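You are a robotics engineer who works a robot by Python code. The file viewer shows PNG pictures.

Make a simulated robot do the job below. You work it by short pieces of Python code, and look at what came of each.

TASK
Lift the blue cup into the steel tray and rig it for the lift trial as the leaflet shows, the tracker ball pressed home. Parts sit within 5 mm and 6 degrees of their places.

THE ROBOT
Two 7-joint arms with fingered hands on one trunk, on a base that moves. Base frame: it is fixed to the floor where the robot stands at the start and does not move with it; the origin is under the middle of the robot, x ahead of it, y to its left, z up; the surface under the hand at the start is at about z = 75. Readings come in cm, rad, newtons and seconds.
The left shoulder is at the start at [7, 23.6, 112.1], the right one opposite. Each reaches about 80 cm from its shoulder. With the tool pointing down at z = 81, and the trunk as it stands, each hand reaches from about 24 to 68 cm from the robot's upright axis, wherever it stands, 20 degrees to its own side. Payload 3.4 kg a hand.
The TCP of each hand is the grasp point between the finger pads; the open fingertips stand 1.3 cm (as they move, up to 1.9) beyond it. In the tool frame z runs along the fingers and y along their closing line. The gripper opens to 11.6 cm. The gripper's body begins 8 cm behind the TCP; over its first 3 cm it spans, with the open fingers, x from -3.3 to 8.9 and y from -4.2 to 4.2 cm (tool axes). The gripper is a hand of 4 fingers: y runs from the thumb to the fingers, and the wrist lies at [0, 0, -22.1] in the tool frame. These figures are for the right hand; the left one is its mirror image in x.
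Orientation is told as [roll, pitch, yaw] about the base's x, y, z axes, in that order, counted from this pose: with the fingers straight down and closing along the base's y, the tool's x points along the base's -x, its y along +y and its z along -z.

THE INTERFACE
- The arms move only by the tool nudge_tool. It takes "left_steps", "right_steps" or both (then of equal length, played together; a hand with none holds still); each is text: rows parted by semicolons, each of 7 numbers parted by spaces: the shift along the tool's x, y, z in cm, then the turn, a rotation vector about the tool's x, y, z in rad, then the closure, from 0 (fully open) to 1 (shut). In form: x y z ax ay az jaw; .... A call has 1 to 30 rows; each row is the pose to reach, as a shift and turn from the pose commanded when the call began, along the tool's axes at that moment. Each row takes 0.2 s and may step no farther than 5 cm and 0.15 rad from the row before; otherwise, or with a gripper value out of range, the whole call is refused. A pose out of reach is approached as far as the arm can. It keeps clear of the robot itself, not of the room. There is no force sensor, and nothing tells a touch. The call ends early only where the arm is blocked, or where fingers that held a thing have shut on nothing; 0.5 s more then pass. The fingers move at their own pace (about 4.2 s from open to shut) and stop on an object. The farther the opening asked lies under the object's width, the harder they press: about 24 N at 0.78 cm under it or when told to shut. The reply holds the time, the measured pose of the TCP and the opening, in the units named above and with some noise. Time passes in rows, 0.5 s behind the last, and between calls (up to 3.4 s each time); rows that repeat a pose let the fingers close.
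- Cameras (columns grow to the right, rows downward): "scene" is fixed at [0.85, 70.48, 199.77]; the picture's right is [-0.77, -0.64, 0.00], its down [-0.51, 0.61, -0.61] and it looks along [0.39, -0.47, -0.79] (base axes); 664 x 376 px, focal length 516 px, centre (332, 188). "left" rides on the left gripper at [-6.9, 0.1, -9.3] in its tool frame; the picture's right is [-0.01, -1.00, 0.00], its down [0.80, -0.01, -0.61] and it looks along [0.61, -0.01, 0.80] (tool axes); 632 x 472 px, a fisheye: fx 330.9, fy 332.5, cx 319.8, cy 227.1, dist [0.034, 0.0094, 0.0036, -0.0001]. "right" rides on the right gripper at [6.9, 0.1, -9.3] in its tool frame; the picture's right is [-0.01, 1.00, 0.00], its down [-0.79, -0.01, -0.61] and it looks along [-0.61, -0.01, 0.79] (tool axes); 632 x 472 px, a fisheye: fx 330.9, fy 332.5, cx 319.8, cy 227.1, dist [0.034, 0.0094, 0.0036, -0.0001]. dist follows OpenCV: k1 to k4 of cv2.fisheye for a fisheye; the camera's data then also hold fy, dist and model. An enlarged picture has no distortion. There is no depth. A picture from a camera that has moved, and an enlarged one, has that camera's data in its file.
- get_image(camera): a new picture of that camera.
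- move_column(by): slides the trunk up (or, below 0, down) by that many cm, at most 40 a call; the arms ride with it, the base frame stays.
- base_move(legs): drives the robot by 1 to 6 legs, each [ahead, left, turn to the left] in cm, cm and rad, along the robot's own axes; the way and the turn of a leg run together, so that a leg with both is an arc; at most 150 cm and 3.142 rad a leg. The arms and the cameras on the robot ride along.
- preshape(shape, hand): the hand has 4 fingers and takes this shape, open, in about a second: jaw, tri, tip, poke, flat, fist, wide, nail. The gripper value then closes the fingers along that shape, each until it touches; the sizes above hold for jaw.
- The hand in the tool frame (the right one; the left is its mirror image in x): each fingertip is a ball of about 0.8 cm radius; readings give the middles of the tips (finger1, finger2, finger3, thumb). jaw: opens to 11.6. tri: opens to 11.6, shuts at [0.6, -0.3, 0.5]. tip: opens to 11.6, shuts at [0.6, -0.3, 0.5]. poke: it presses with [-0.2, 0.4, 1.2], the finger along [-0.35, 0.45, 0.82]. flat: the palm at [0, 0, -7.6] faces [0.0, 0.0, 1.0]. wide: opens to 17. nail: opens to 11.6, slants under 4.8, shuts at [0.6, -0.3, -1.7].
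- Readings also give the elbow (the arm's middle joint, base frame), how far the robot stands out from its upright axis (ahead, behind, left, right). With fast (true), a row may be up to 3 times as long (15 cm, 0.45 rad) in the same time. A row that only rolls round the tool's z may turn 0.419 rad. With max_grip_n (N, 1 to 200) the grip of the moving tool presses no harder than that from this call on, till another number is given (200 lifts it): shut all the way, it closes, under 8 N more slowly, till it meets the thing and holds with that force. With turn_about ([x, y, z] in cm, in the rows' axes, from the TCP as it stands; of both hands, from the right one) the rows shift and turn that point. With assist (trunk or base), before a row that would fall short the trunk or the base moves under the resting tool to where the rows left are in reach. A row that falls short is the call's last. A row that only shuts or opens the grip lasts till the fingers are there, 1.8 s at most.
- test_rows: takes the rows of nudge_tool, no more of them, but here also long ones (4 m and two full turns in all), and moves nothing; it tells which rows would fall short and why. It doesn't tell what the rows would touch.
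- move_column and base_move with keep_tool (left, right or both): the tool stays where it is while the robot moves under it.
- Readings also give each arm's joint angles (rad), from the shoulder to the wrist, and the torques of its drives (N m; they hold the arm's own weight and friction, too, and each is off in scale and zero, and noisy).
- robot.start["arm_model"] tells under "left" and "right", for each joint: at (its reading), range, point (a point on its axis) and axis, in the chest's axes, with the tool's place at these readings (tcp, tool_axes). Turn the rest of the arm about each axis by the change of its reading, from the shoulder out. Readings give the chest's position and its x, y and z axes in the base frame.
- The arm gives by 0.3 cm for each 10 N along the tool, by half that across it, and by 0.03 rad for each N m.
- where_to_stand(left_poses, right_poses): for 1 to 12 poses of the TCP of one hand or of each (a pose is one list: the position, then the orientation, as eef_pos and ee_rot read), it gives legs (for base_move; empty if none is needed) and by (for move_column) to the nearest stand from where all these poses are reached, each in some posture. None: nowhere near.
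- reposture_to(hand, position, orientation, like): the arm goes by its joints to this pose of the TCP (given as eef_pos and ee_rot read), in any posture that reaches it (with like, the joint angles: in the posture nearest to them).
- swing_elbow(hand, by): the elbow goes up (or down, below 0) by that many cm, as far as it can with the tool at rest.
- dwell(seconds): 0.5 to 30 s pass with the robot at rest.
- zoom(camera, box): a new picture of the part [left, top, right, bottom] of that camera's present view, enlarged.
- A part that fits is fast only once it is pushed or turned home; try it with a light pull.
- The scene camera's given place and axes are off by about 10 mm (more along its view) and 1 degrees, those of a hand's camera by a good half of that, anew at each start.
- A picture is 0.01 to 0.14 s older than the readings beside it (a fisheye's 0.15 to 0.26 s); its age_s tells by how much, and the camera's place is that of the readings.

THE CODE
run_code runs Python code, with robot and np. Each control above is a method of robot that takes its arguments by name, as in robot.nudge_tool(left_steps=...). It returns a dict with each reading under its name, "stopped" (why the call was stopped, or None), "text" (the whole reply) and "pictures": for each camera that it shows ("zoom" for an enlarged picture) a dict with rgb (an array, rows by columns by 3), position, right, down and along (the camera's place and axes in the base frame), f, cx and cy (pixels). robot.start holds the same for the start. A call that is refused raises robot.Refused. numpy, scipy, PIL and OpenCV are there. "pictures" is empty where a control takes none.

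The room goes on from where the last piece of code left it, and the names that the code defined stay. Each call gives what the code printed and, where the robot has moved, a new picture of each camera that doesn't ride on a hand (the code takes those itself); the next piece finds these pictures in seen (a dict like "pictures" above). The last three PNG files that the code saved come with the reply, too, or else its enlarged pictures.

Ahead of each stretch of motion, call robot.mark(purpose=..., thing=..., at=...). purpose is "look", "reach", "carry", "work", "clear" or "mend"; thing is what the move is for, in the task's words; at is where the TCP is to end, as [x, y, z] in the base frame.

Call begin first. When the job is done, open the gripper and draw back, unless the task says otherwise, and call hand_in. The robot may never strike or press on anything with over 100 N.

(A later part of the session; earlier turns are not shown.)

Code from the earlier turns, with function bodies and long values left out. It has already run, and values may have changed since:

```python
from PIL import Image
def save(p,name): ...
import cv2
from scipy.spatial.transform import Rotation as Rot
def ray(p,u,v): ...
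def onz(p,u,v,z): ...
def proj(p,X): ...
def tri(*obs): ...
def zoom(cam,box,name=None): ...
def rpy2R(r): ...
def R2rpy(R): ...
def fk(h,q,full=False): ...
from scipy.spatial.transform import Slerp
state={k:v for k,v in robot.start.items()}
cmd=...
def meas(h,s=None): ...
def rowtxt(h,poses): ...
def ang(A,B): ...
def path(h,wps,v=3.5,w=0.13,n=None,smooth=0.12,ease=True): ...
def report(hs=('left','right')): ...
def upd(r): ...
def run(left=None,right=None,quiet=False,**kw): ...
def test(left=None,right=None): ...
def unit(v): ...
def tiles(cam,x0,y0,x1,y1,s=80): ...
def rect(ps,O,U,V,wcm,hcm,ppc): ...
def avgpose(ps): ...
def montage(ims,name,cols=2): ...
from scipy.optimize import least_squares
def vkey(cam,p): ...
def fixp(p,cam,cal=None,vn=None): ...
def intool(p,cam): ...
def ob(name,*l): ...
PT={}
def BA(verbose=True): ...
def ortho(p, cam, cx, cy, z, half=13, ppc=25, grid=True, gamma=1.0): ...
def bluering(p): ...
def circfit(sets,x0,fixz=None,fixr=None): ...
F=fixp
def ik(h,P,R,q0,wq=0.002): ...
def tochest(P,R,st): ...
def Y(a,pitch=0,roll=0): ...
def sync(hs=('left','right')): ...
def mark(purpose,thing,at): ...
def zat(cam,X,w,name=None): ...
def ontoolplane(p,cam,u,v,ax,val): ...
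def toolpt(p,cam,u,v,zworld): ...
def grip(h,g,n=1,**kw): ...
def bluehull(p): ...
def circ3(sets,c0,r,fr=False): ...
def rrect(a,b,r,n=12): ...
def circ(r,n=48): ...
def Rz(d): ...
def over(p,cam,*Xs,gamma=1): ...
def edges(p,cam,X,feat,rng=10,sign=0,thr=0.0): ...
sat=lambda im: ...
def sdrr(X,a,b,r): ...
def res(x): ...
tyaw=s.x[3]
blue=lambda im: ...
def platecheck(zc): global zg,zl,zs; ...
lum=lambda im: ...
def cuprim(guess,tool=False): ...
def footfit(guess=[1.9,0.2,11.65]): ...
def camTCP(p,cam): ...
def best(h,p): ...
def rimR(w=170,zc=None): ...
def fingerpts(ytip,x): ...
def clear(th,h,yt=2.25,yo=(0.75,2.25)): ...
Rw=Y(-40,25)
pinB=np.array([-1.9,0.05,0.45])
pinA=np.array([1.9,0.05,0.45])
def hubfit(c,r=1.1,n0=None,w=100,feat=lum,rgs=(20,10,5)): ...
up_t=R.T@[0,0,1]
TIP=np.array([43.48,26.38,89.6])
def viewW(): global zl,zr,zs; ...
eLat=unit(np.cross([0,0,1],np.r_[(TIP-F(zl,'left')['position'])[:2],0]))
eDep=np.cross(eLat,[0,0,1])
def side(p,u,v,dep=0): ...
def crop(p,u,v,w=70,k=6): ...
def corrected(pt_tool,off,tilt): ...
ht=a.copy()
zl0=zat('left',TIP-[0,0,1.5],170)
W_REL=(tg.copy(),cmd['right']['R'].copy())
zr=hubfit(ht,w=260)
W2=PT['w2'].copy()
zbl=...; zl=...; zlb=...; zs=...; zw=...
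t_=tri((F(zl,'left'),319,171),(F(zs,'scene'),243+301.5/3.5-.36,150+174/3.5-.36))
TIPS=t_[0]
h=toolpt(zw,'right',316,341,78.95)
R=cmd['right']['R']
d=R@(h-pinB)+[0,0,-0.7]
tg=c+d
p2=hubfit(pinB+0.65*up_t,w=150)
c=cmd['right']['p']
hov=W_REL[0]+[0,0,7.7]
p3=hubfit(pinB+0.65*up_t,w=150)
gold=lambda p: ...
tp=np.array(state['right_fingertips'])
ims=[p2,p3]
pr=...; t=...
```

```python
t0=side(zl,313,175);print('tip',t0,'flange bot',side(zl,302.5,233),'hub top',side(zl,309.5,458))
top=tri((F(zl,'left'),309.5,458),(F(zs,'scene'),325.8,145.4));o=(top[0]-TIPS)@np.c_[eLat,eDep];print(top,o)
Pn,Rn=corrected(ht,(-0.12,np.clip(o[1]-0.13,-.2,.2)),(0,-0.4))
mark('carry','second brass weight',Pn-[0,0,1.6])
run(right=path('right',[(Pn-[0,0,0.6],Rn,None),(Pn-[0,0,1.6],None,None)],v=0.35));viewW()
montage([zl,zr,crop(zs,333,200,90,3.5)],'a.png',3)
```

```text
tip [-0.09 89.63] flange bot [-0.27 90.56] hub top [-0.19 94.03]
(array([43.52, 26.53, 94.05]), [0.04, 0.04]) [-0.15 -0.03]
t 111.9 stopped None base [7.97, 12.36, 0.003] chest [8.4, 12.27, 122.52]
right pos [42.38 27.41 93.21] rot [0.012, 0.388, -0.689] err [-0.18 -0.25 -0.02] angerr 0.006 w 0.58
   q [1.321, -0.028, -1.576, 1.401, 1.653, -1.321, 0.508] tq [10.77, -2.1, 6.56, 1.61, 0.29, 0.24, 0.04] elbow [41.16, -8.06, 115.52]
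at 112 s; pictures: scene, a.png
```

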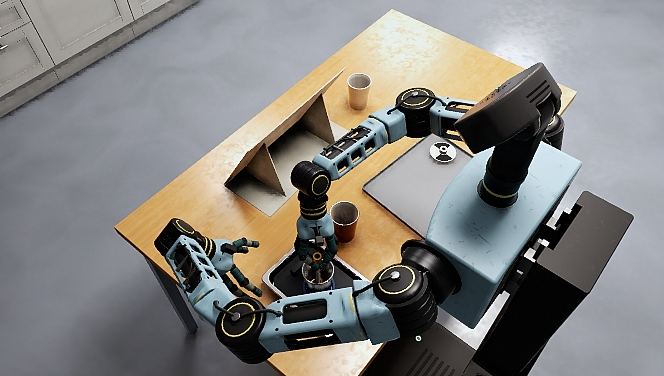

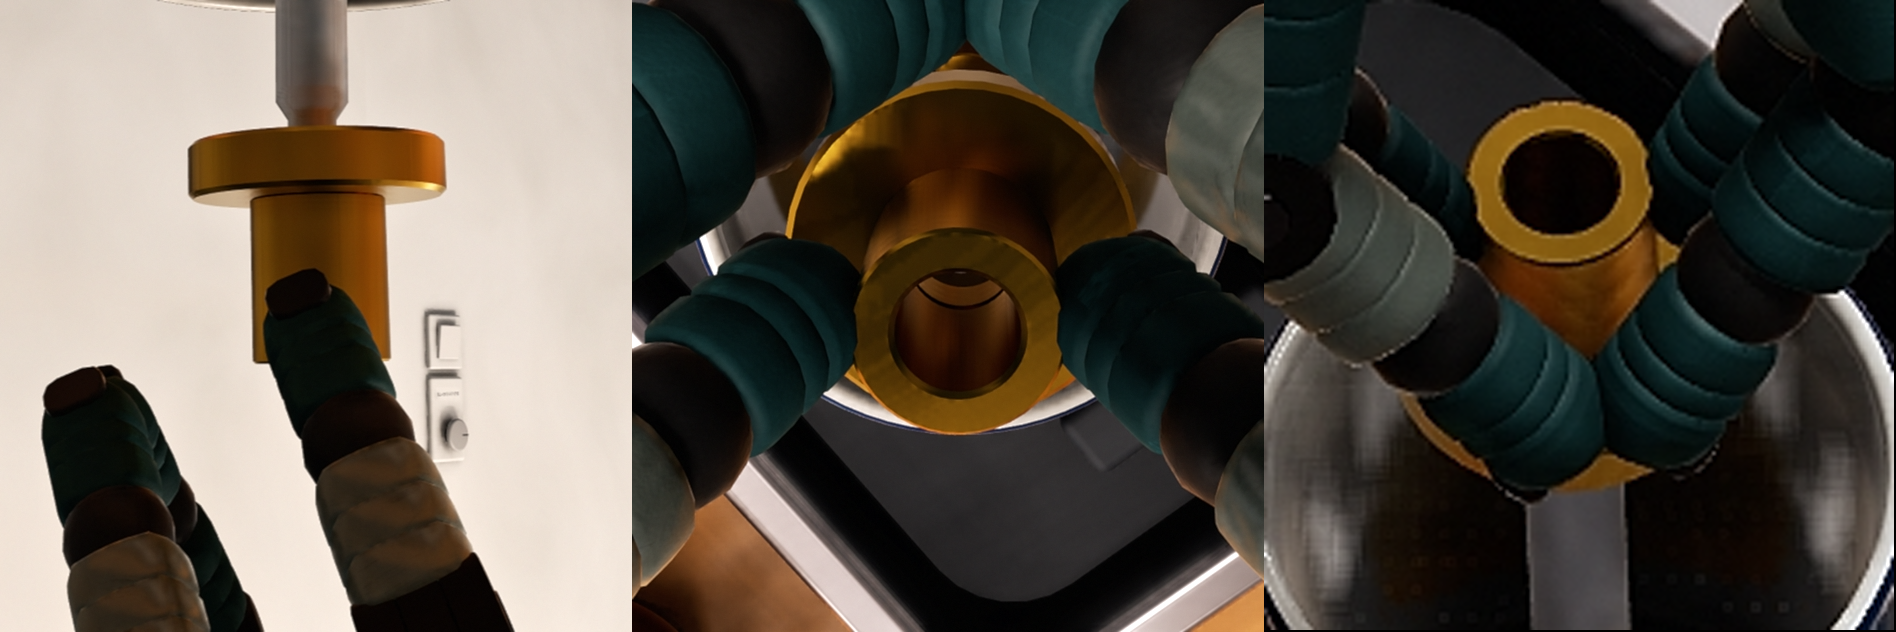

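```python
top=tri((F(zl,'left'),321.5,360),(F(zs,'scene'),243+297/3.5-.36,110+181/3.5-.36));o=(top[0]-TIPS)@np.c_[eLat,eDep];print(top,o)
Pn,Rn=corrected(ht,(0.09,np.clip(o[1],-.12,.12)),(0,0))
tg=np.r_[Pn[:2],W_REL[0][2]-0.1]
mark('carry','second brass weight',tg)
r=run(right=path('right',[(Pn-[0,0,0.5],Rn,None),(tg,None,None)],v=0.55))
zl0=zat('left',TIP-[0,0,1.5],170);zr0=hubfit(ht,w=260)
if not r['stopped'] and meas('right')[0][2]-tg[2]<0.25:
    mark('clear','second brass weight',tg+[0,0,7])
    grip('right',0.735,2)
zr=hubfit(ht,w=260);zl=zat('left',TIP-[0,0,1.5],170)
montage([zl0['rgb'][::-1,::-1],zr0,zl['rgb'][::-1,::-1],zr],'a.png')
for a_,b_ in (('dC','dA'),('dB','dD')): d=PT[a_]-PT[b_];print(np.degrees(np.arctan2(d[1],d[0])),np.linalg.norm(d))
print([PT[k] for k in('dA','dB','dC','dD','hub')])
zsd=zat('scene',PT['hub'],110);Image.fromarray(over(zsd,'scene',[PT[k] for k in('dA','dB','dC','dD','hub')])).save('b.png')
```

```text
(array([43.61, 26.38, 92.56]), [0.02, 0.02]) [0.02 0.02]
t 114.9 stopped None base [7.97, 12.36, 0.003] chest [8.4, 12.27, 122.52]
right pos [42.39 27.65 86.98] rot [0.012, 0.388, -0.689] err [-0.12 -0.09 -0.05] angerr 0.006 w 0.63
   q [1.211, -0.059, -1.641, 1.295, 1.581, -1.241, 0.431] tq [10.85, -1.86, 5.91, 1.96, 0.37, 0.3, 0.05] elbow [40.06, -7.35, 112.91]
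t 116.3 stopped None base [7.97, 12.36, 0.003] chest [8.38, 12.26, 122.52]
right pos [42.38 27.63 87.03] rot [0.012, 0.387, -0.689] err [-0.13 -0.11 -0.  ] angerr 0.007 w 3.14
   q [1.213, -0.059, -1.641, 1.297, 1.581, -1.243, 0.431] tq [10.36, -2.29, 5.73, 1.63, 0.37, 0.12, 0.03] elbow [40.06, -7.35, 112.91]
-6.409214974793344 8.010039689289092
84.221124409975 8.00167132221302
[array([ 40.36, -34.58,  76.59]), array([ 44.76, -31.05,  76.59]), array([ 48.32, -35.48,  76.59]), array([ 43.95, -39.01,  76.59]), array([ 44.33, -34.99,  78.01])]
at 116 s; pictures: scene, a.png, b.png
```

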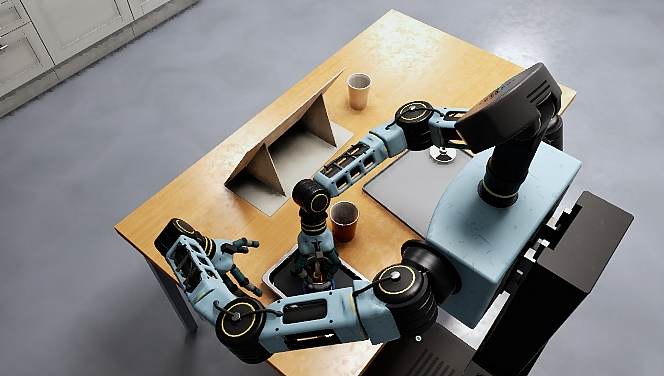

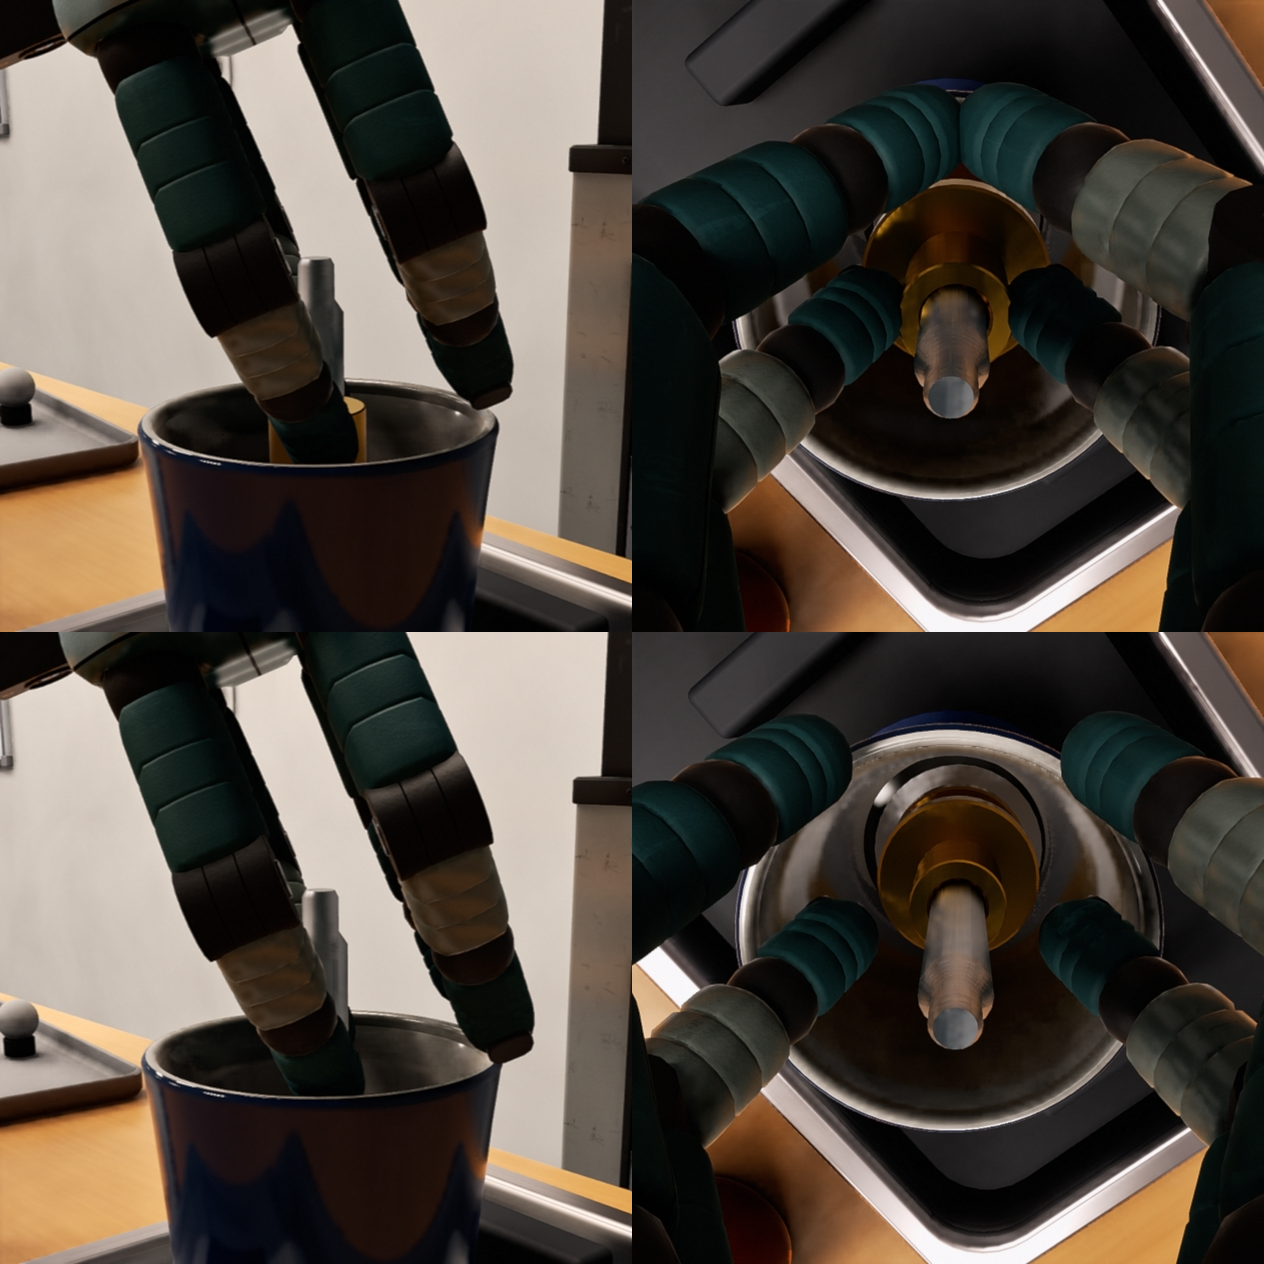

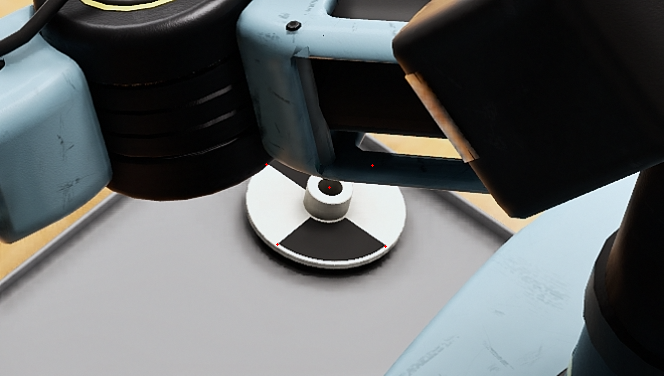

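```python
c=cmd['right']['p'];HUB=PT['hub'].copy();Rd=Y(-134.3);tg=HUB+[0.1,0.1,3.0]-Rd@pinA
pr=path('right',[(c+[0.3,-0.3,8.5],None,None,2),([42,2,94],Y(-72,12),None),(tg+[0,2.5,4],Rd,0.65),(tg,None,None,1.8)],v=4,smooth=.13)
print(len(pr));t=test(right=pr)
if 'every row' in t['text']:
    mark('reach','target disc',tg);run(right=pr);print(state['right_fingertips'])
    pR=robot.get_image(camera='right')['pictures']['right'];zw=zat('right',HUB-[0,0,1],170)
    zl=zat('left',TIP+[0,0,2],125);zs=zat('scene',TIP+[0,0,1],110)
    montage([pR,over(zw,'right',circ(1.2,24)+HUB,[PT[k] for k in('dA','dB','dC','dD')]),zl,crop(zs,333,240,90,3.5)],'a.png')
```

```text
24
every row is in reach
right fingertips at the last pose, as now bent (base frame): [[46.0, -36.7, 81.0], [43.3, -39.3, 81.1], [40.0, -36.1, 81.0], [42.5, -33.4, 81.0]]
t 122.2 stopped None base [7.96, 12.36, 0.003] chest [8.25, 12.08, 122.41]
right pos [ 42.96 -36.54  81.4 ] rot [0.001, -0.001, -2.34] err [-0.11 -0.33 -0.06] angerr 0.004 w 3.95
   q [1.119, 1.559, -1.71, 1.733, 1.454, -0.988, 0.979] tq [4.49, 3.84, 4.95, 0.38, 0.01, 0.02, 0.0] elbow [17.3, -38.76, 120.72]
[[1.91, 2.78, 0.46], [-1.88, 2.88, 0.37], [-1.94, -2.83, 0.49], [1.71, -2.74, 0.47]]
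at 122 s; pictures: scene, a.png
```

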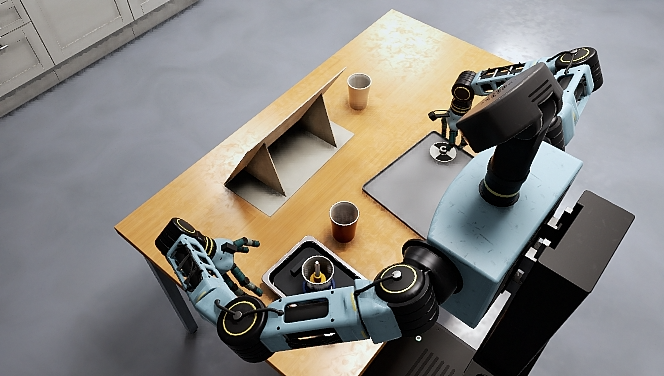

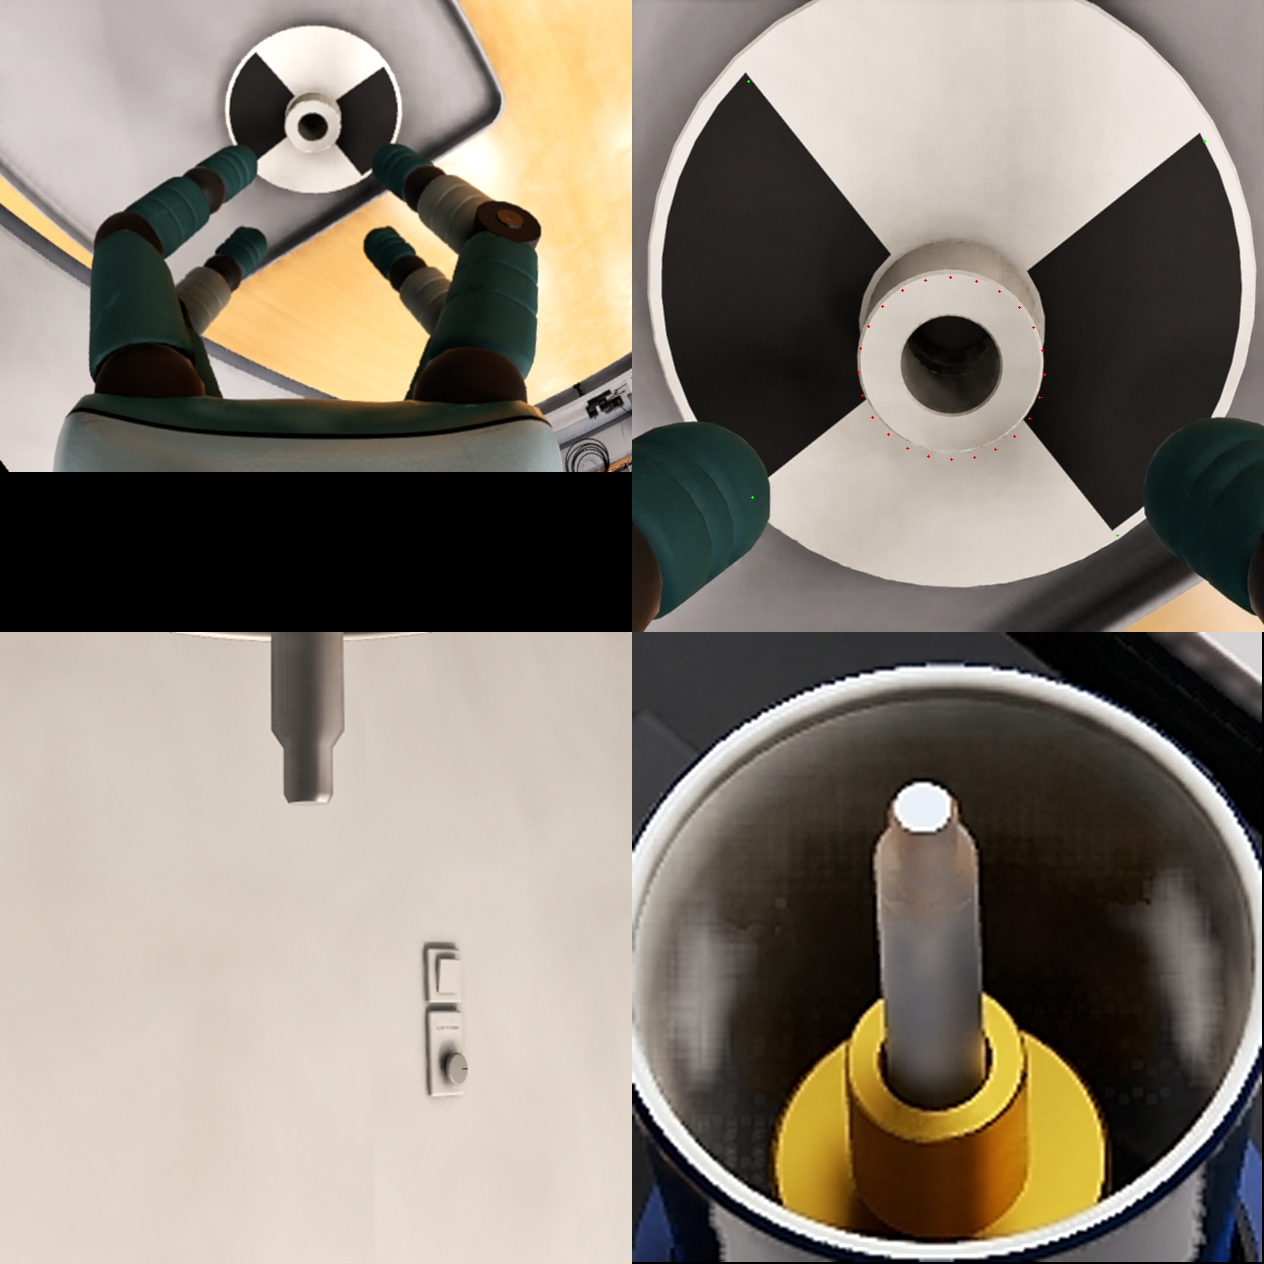

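```python
t_=tri((F(zl,'left'),308.5,170.5),(F(zs,'scene'),243+290.5/3.5-.36,150+175/3.5-.36));print(t_);TIPS=t_[0]
def zonaxis(p,cam,u,v,xy):
    o,d=ray(F(p,cam),u,v);t=((np.array(xy)-o[:2])@d[:2])/(d[:2]@d[:2]);return o+d*t
print('second weight top',zonaxis(zs,'scene',243+304/3.5-.36,150+(1062-632)/3.5-.36,TIPS[:2]))
a=toolpt(zw,'right',113,73,76.59);b=toolpt(zw,'right',481,530,76.59);h=toolpt(zw,'right',319.5,365,78.05);print(a,b,np.linalg.norm(a-b),(a+b)/2,h)
R=cmd['right']['R'];c=cmd['right']['p'];m=(a+b)/2
d=R@np.array([(h[0]+m[0])/2-1.88,h[1]-0.0,m[2]-1.47]);tg=c+d;print(d)
mark('reach','target disc',tg)
run(right=path('right',[(c+d*[1,1,0.45],None,0.66),(tg,None,None)],v=1.0,smooth=.3))
p1=zoom('right',[200,30,430,260]);zl=zat('left',HUB+[0,0,1],80);zs=zat('scene',HUB,110)
montage([over(intool(p1,'right'),'right',circ(1.2,24)+[1.88,0,0],circ(4,48)+[1.88,0,1.47]),zl['rgb'][::-1,::-1],crop(zs,333,170,120,2.6)],'a.png',3)
```

```text
(array([43.65, 26.56, 89.6 ]), [0.04, 0.04])
second weight top [43.64 26.55 83.43]
[ 5.34 -2.56  4.8 ] [-0.91  2.38  4.81] 7.968449510601949 [ 2.21 -0.09  4.81] [ 2.26 -0.07  3.35]
[ 0.2   0.3  -3.34]
t 123.6 stopped None base [7.97, 12.36, 0.003] chest [8.27, 12.07, 122.41]
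right pos [ 43.04 -36.19  78.22] rot [-0.001, -0.001, -2.338] err [-0.22 -0.28  0.1 ] angerr 0.006 w 3.95
   q [1.061, 1.484, -1.74, 1.662, 1.443, -0.904, 0.995] tq [4.85, 4.28, 4.4, 0.44, -0.04, 0.06, 0.03] elbow [19.29, -38.48, 119.74]
at 124 s; pictures: scene, a.png
```

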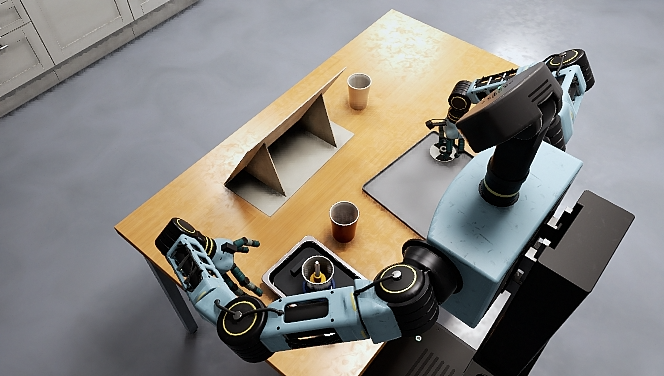

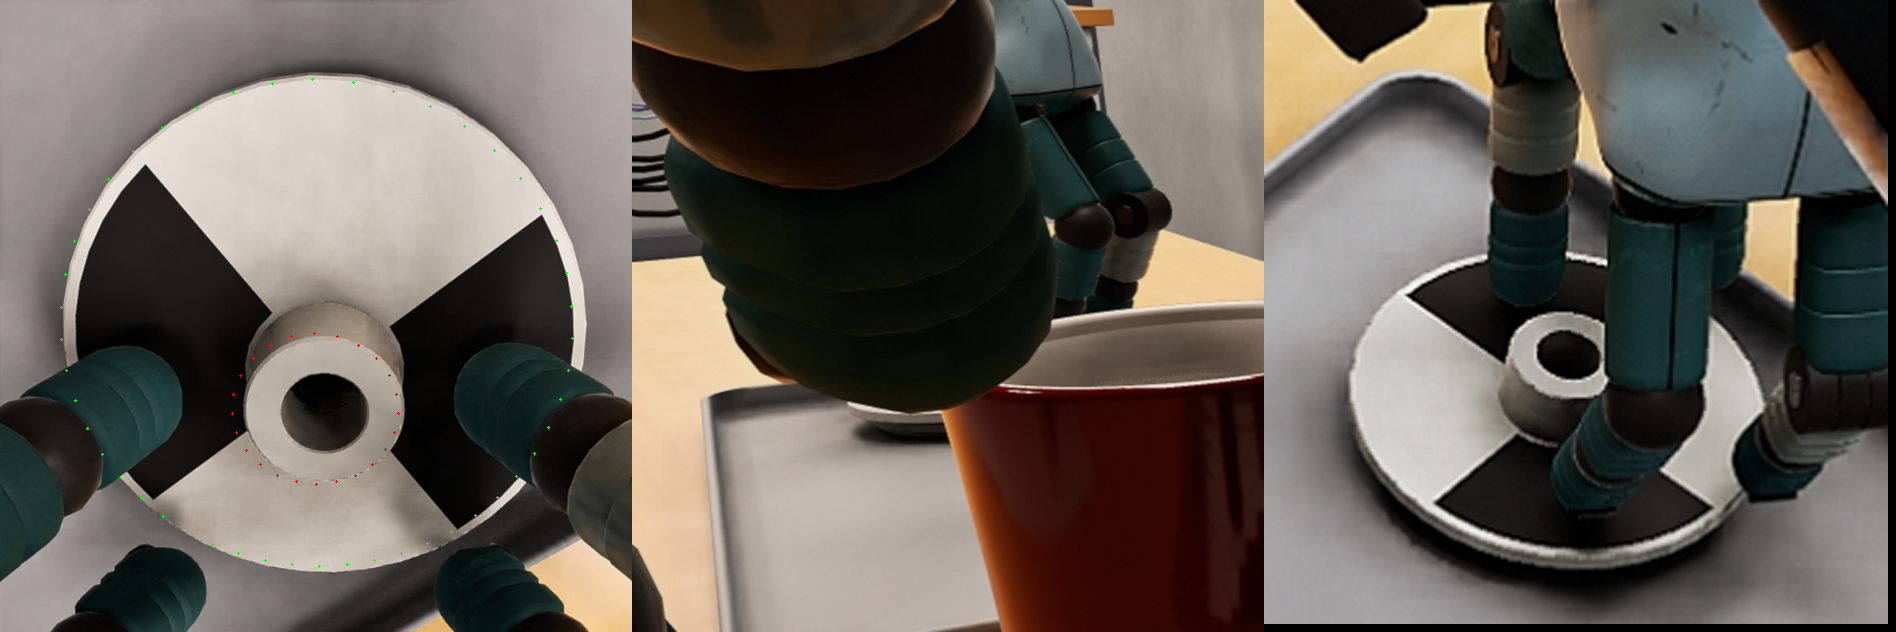

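```python
def refine(p,uv,w=5):
    g=cv2.cvtColor(p['rgb'],cv2.COLOR_RGB2GRAY);c=np.float32(uv).reshape(-1,1,2).copy()
    cv2.cornerSubPix(g,c,(w,w),(-1,-1),(3,30,0.01));return c[:,0]
def discpnp(p,uv,tool=True):
    q=F(intool(p,'right'),'right');M=np.array([[4,0,0],[0,4,0],[-4,0,0],[0,-4,0.]])[:len(uv)]
    f=lambda x:(proj(q,Rot.from_rotvec(x[3:]).apply(M)+x[:3])-uv).ravel()
    s=least_squares(f,[1.9,0,1.5,0,0,-0.68]);Rm=Rot.from_rotvec(s.x[3:]).as_matrix()
    return s.x[:3],Rm,np.abs(s.fun).max()
uvD=np.array([(146,165),(541,215),(458,529),(153,499)],float)
cD,RD,e=discpnp(p1,uvD);print(cD,np.degrees(RD[:2,2]),e)
dz=np.clip(cD[2]-1.36,0,0.3);c=cmd['right']['p']
run(right=path('right',[(c+cmd['right']['R']@[0,0.05,dz],None,None)],v=0.2),quiet=True)
grip('right',1.0,2,max_grip_n=12);print(state['right_fingertips'])
p2=zoom('right',[200,30,430,260])
c=cmd['right']['p'];Rd2=Y(-40)
hov=np.r_[TIPS[:2],89.6+0.9+1.15+1.4]-Rd2@[1.88,0.05,0]-np.array([-0.2,-0.2,-0.05])
mark('carry','target disc',hov)
run(right=path('right',[(c+[0,0,2.5],None,None)],v=0.8));print(state['right_fingertips'])
p3=zoom('right',[200,30,430,260]);zs=zat('scene',HUB,110)
montage([p2,p3,crop(zs,333,170,120,2.6)],'a.png',3)
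```

```text
[1.68 0.12 1.75] [0.12 0.13] 0.8688948770548279
t 126.8 stopped None base [7.97, 12.36, 0.003] chest [8.25, 12.1, 122.41]
right pos [ 43.18 -36.02  77.73] rot [0.001, 0.0, -2.34] err [-0.12 -0.08 -0.09] angerr 0.004 w 1.4
   q [1.056, 1.475, -1.742, 1.651, 1.443, -0.895, 0.995] tq [4.77, 4.03, 3.91, 0.04, -0.03, -0.09, 0.03] elbow [19.89, -38.64, 119.46]
[[1.82, 1.78, 0.38], [-1.88, 0.77, 0.24], [-1.91, -0.47, 0.31], [1.8, -1.7, 0.37]]
t 128.2 stopped None base [7.96, 12.36, 0.003] chest [8.25, 12.08, 122.41]
right pos [ 43.18 -36.11  80.34] rot [0.001, 0.0, -2.338] err [-0.12 -0.17  0.02] angerr 0.006 w 1.4
   q [1.086, 1.529, -1.703, 1.712, 1.445, -0.963, 0.993] tq [5.9, 4.8, 5.39, 0.55, 0.0, 0.0, 0.04] elbow [18.34, -38.59, 120.21]
[[1.91, 1.9, 0.47], [-1.88, 0.77, 0.24], [-1.91, -0.47, 0.31], [1.88, -1.51, 0.38]]
at 128 s; pictures: scene, a.png
```

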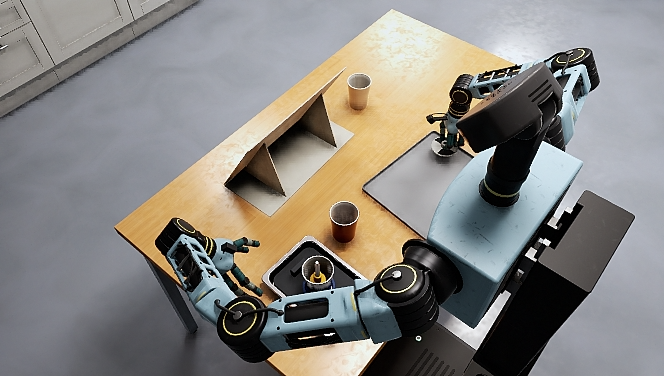

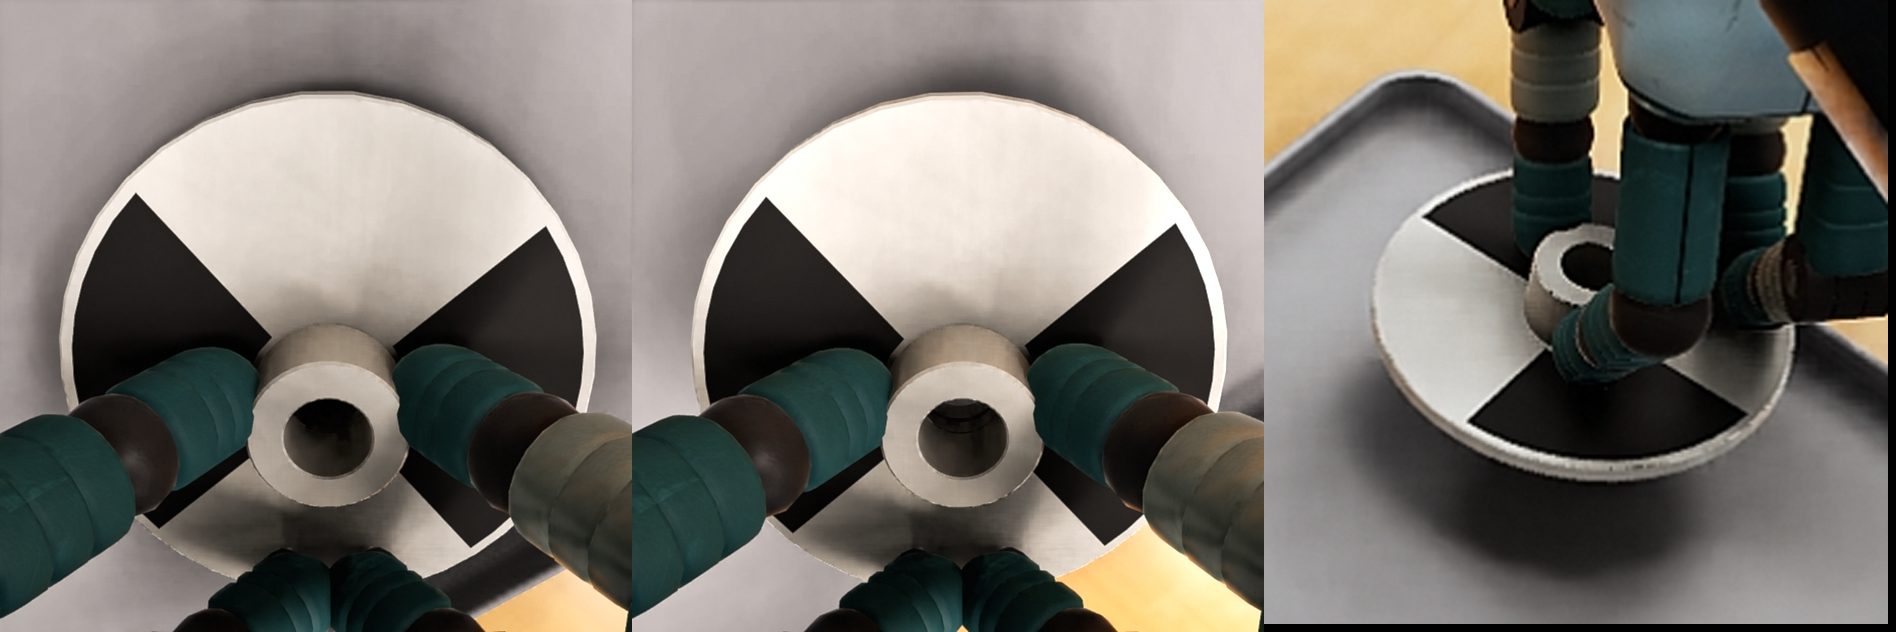

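```python
uvD=np.array([(134,197),(544,223),(473,546),(160,533)],float)
cD,RD,e=discpnp(p3,uvD);print(cD,np.degrees(RD[:2,2]),e)
# model x -> corner 0, y -> corner 1; black lies between corner 1 and 2
def discyaw(R): d=R@RD[:,0];return np.degrees(np.arctan2(d[1],d[0]))
print('now',discyaw(cmd['right']['R']))
Rtarget=Rz(tyaw+90)@np.diag([1.,-1,-1])   # wanted world axes of the disc model
Rd2=Rtarget@RD.T;print(np.degrees(R2rpy(Rd2)))
mid=Rd2@RD@unit([-1,1,0]);print('black quarter middle at',np.degrees(np.arctan2(mid[1],mid[0])))
eR=np.array([-0.25,-0.2,-0.03])
hov=np.r_[TIPS[:2]-[0.03,0.03],89.6+0.9+1.15]-Rd2@cD-eR
c=cmd['right']['p']
pr=path('right',[(c+[0,3,8],Y(-128),None,2.2),([41,4,94],Y(-70),None),(hov+[0,-1,1.8],Rd2,None),(hov,None,None,0.9)],v=3.2,smooth=.18)
print(len(pr));t=test(right=pr)
def viewD():
    global zl,zr,zs
    zl=zat('left',TIP+[0,0,0],160);zr=zoom('right',[200,30,430,260]);zs=zat('scene',TIP+[0,0,1],110)
    montage([zl,zr,crop(zs,333,220,126,2.5)],'a.png',3)
if 'every row' in t['text']:
    mark('carry','target disc',hov);run(right=pr);viewD()
```

```text
[1.54 0.19 1.2 ] [-0.1  -1.33] 0.6542209666515078
now 86.72417040791218
[   1.34    0.1  -132.8 ]
black quarter middle at -46.77358938678884
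28
every row is in reach
right fingertips at the last pose, as now bent (base frame): [[45.1, 25.7, 92.4], [41.7, 23.7, 92.5], [40.8, 24.5, 92.5], [42.6, 27.9, 92.4]]
t 134.9 stopped None base [7.97, 12.36, 0.003] chest [8.29, 12.22, 122.36]
right pos [42.48 25.58 92.88] rot [0.021, -0.001, -2.316] err [-0.19 -0.17  0.01] angerr 0.004 w 1.32
   q [1.248, -0.15, -1.522, 1.478, 1.225, -1.651, 2.353] tq [9.38, -1.84, 5.67, 1.79, 0.0, -0.03, 0.06] elbow [40.27, -4.41, 114.2]
at 135 s; pictures: scene, a.png
```

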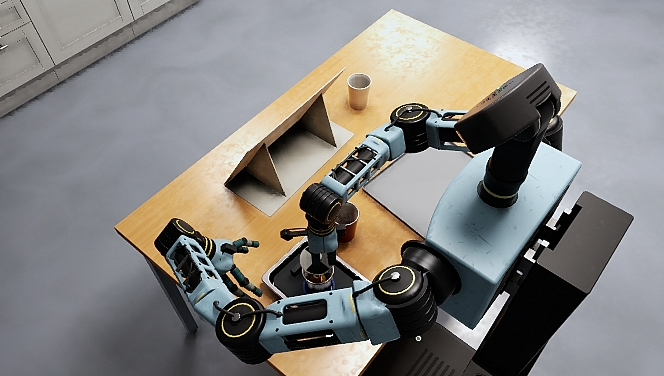

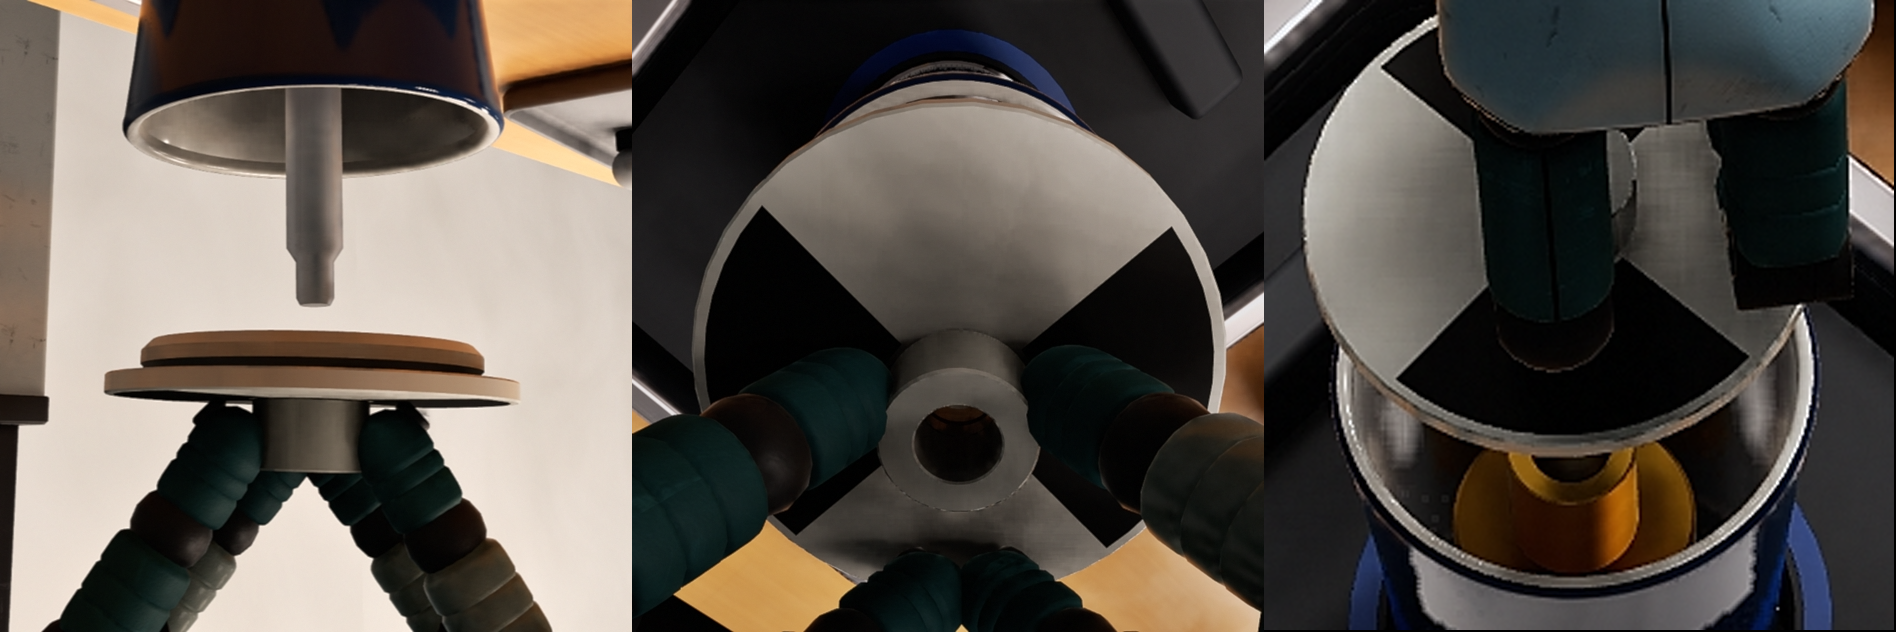

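```python
uvD=np.array([(130,206),(540,227),(475,547),(161,535)],float)
cD,RD,e=discpnp(zr,uvD);print(cD,np.degrees(RD[:2,2]),e)
Rtarget=Rz(tyaw+180)@np.diag([1.,-1,-1]);Rd2=Rtarget@RD.T;print(np.degrees(R2rpy(Rd2)))
mid=Rd2@RD@unit([-1,1,0]);bm=np.degrees(np.arctan2(mid[1],mid[0]));print('black quarter middle at',bm)
assert abs(bm-43.2)<1
ctr=np.r_[TIPS[:2]-[0.03,0.03],89.6+0.9+1.15]-eR
sl=Slerp([0,1],Rot.from_matrix([cmd['right']['R'],Rd2]));c0_=cmd['right']['p']+cmd['right']['R']@cD
w_=np.r_[.5,np.ones(11),.5];ss=np.minimum(np.cumsum(w_)/w_.sum(),1)
pr=[(c0_+(ctr-c0_)*s-sl(s).as_matrix()@cD,sl(s).as_matrix(),1.0) for s in ss]
mark('mend','target disc',pr[-1][0]);run(right=pr);viewD()
```

```text
[1.47 0.16 1.19] [ 0.78 -0.44] 1.8606768739196013
[  0.44  -0.78 -43.66]
black quarter middle at 43.226410613211144
t 138.0 stopped None base [7.97, 12.36, 0.003] chest [8.3, 12.24, 122.36]
right pos [44.63 25.44 92.76] rot [0.002, -0.016, -0.757] err [-0.17 -0.17 -0.13] angerr 0.008 w 1.31
   q [1.353, -0.141, -1.597, 1.421, 1.34, -1.552, 0.754] tq [9.83, -1.11, 6.01, 1.37, 0.0, 0.04, 0.05] elbow [41.11, -4.91, 116.59]
at 138 s; pictures: scene, a.png
```

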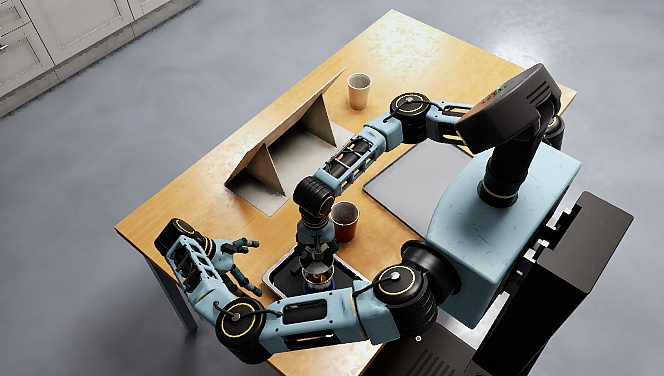

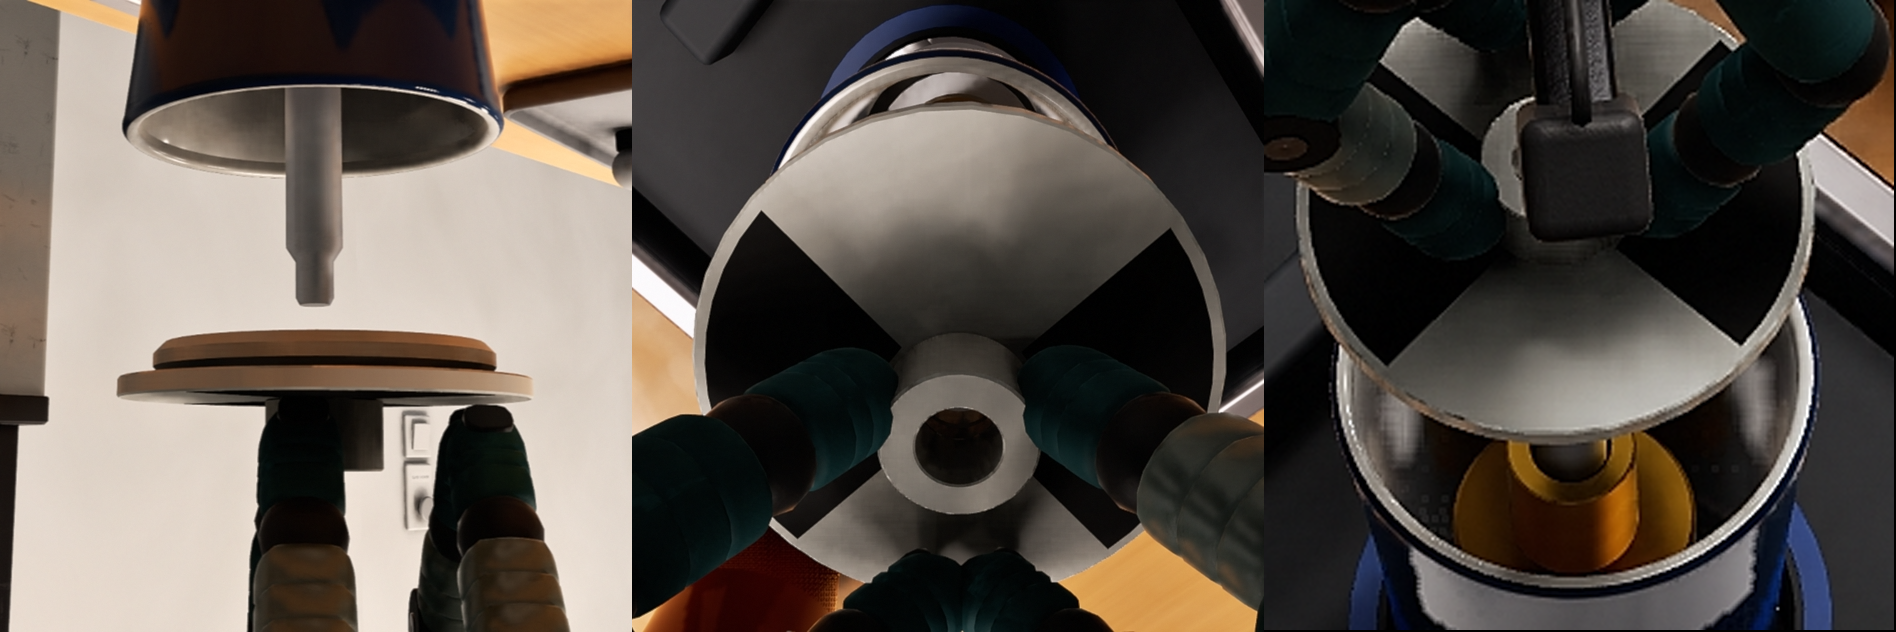

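```python
t0=side(zl,315.3,304);print(t0,side(zl,324.5,396))
top=tri((F(zl,'left'),324.5,396),(F(zs,'scene'),323.5,174.9));o=(top[0]-TIPS)@np.c_[eLat,eDep];print(top,o)
lat=side(zl,324.5,396)[0]-t0[0]
Pn,Rn=corrected(cD,(lat+0.02,np.clip(o[1],-.25,.25)),(0,0))
mark('carry','target disc',Pn-[0,0,1.45])
run(right=path('right',[(Pn-[0,0,0.4],Rn,None),(Pn-[0,0,1.45],None,None)],v=0.4));viewD()
```

```text
[ 0.04 89.66] [ 0.21 91.54]
(array([43.79, 26.47, 91.51]), [0.05, 0.05]) [ 0.17 -0.03]
t 139.4 stopped None base [7.97, 12.36, 0.003] chest [8.29, 12.23, 122.36]
right pos [44.36 25.44 91.39] rot [0.004, -0.016, -0.757] err [-0.28 -0.27 -0.05] angerr 0.007 w 1.3
   q [1.33, -0.145, -1.618, 1.41, 1.319, -1.529, 0.754] tq [9.85, -1.1, 6.08, 1.18, -0.03, 0.02, -0.02] elbow [40.85, -4.91, 115.94]
at 139 s; pictures: scene, a.png
```

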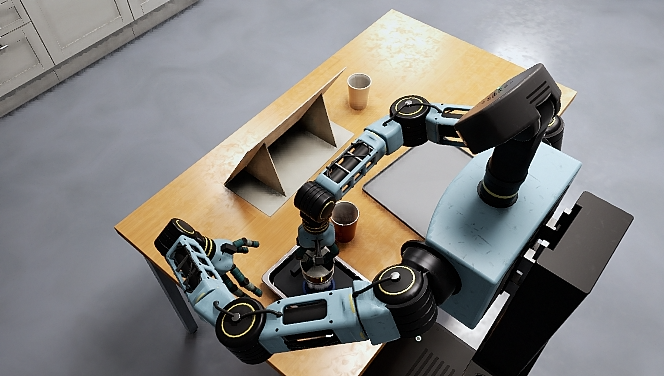

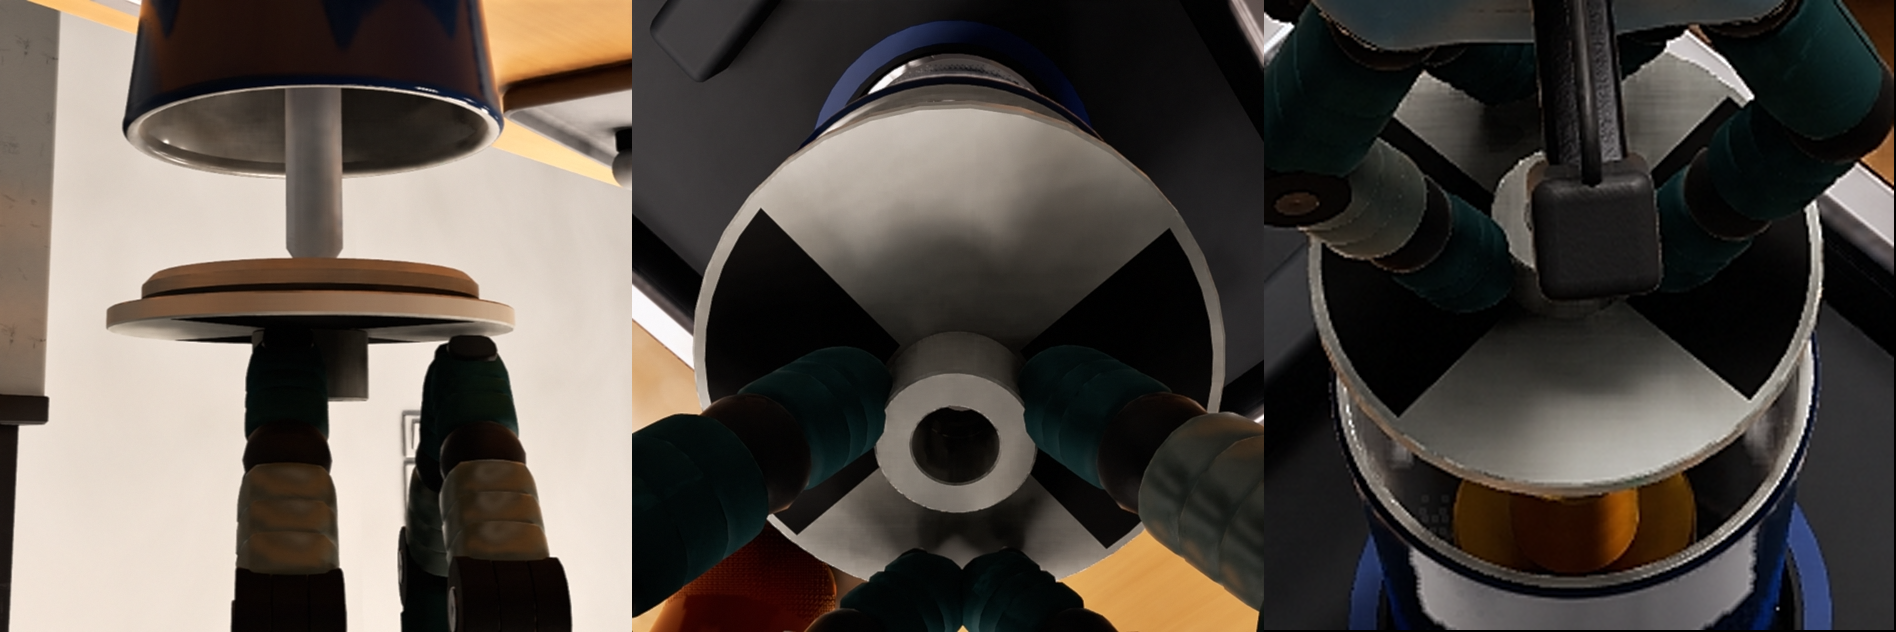

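```python
top=tri((F(zl,'left'),310.5,329),(F(zs,'scene'),327.7,196.5));o=(top[0]-TIPS)@np.c_[eLat,eDep];print(top,o)
Pn,Rn=corrected(cD,(-0.07,np.clip(o[1],-.1,.1)),(0,0))
tg=Pn-[0,0,top[0][2]-86.3]
mark('carry','target disc',tg)
run(right=path('right',[(Pn-[0,0,0.4],Rn,None),(tg,None,None)],v=0.45));print(state['right_fingertips']);viewD()
```

```text
(array([43.53, 26.56, 90.15]), [0.03, 0.03]) [-0.09  0.08]
t 141.5 stopped None base [7.97, 12.36, 0.003] chest [8.32, 12.33, 122.46]
right pos [44.51 25.62 87.7 ] rot [0.002, -0.016, -0.757] err [-0.23 -0.1   0.11] angerr 0.008 w 1.31
   q [1.274, -0.166, -1.682, 1.34, 1.283, -1.456, 0.728] tq [8.96, -2.31, 5.31, 0.97, -0.04, 0.27, 0.01] elbow [40.47, -3.97, 114.51]
[[1.94, 1.72, 0.39], [-1.88, 0.77, 0.24], [-1.92, -0.37, 0.28], [1.88, -1.51, 0.38]]
at 141 s; pictures: scene, a.png
```

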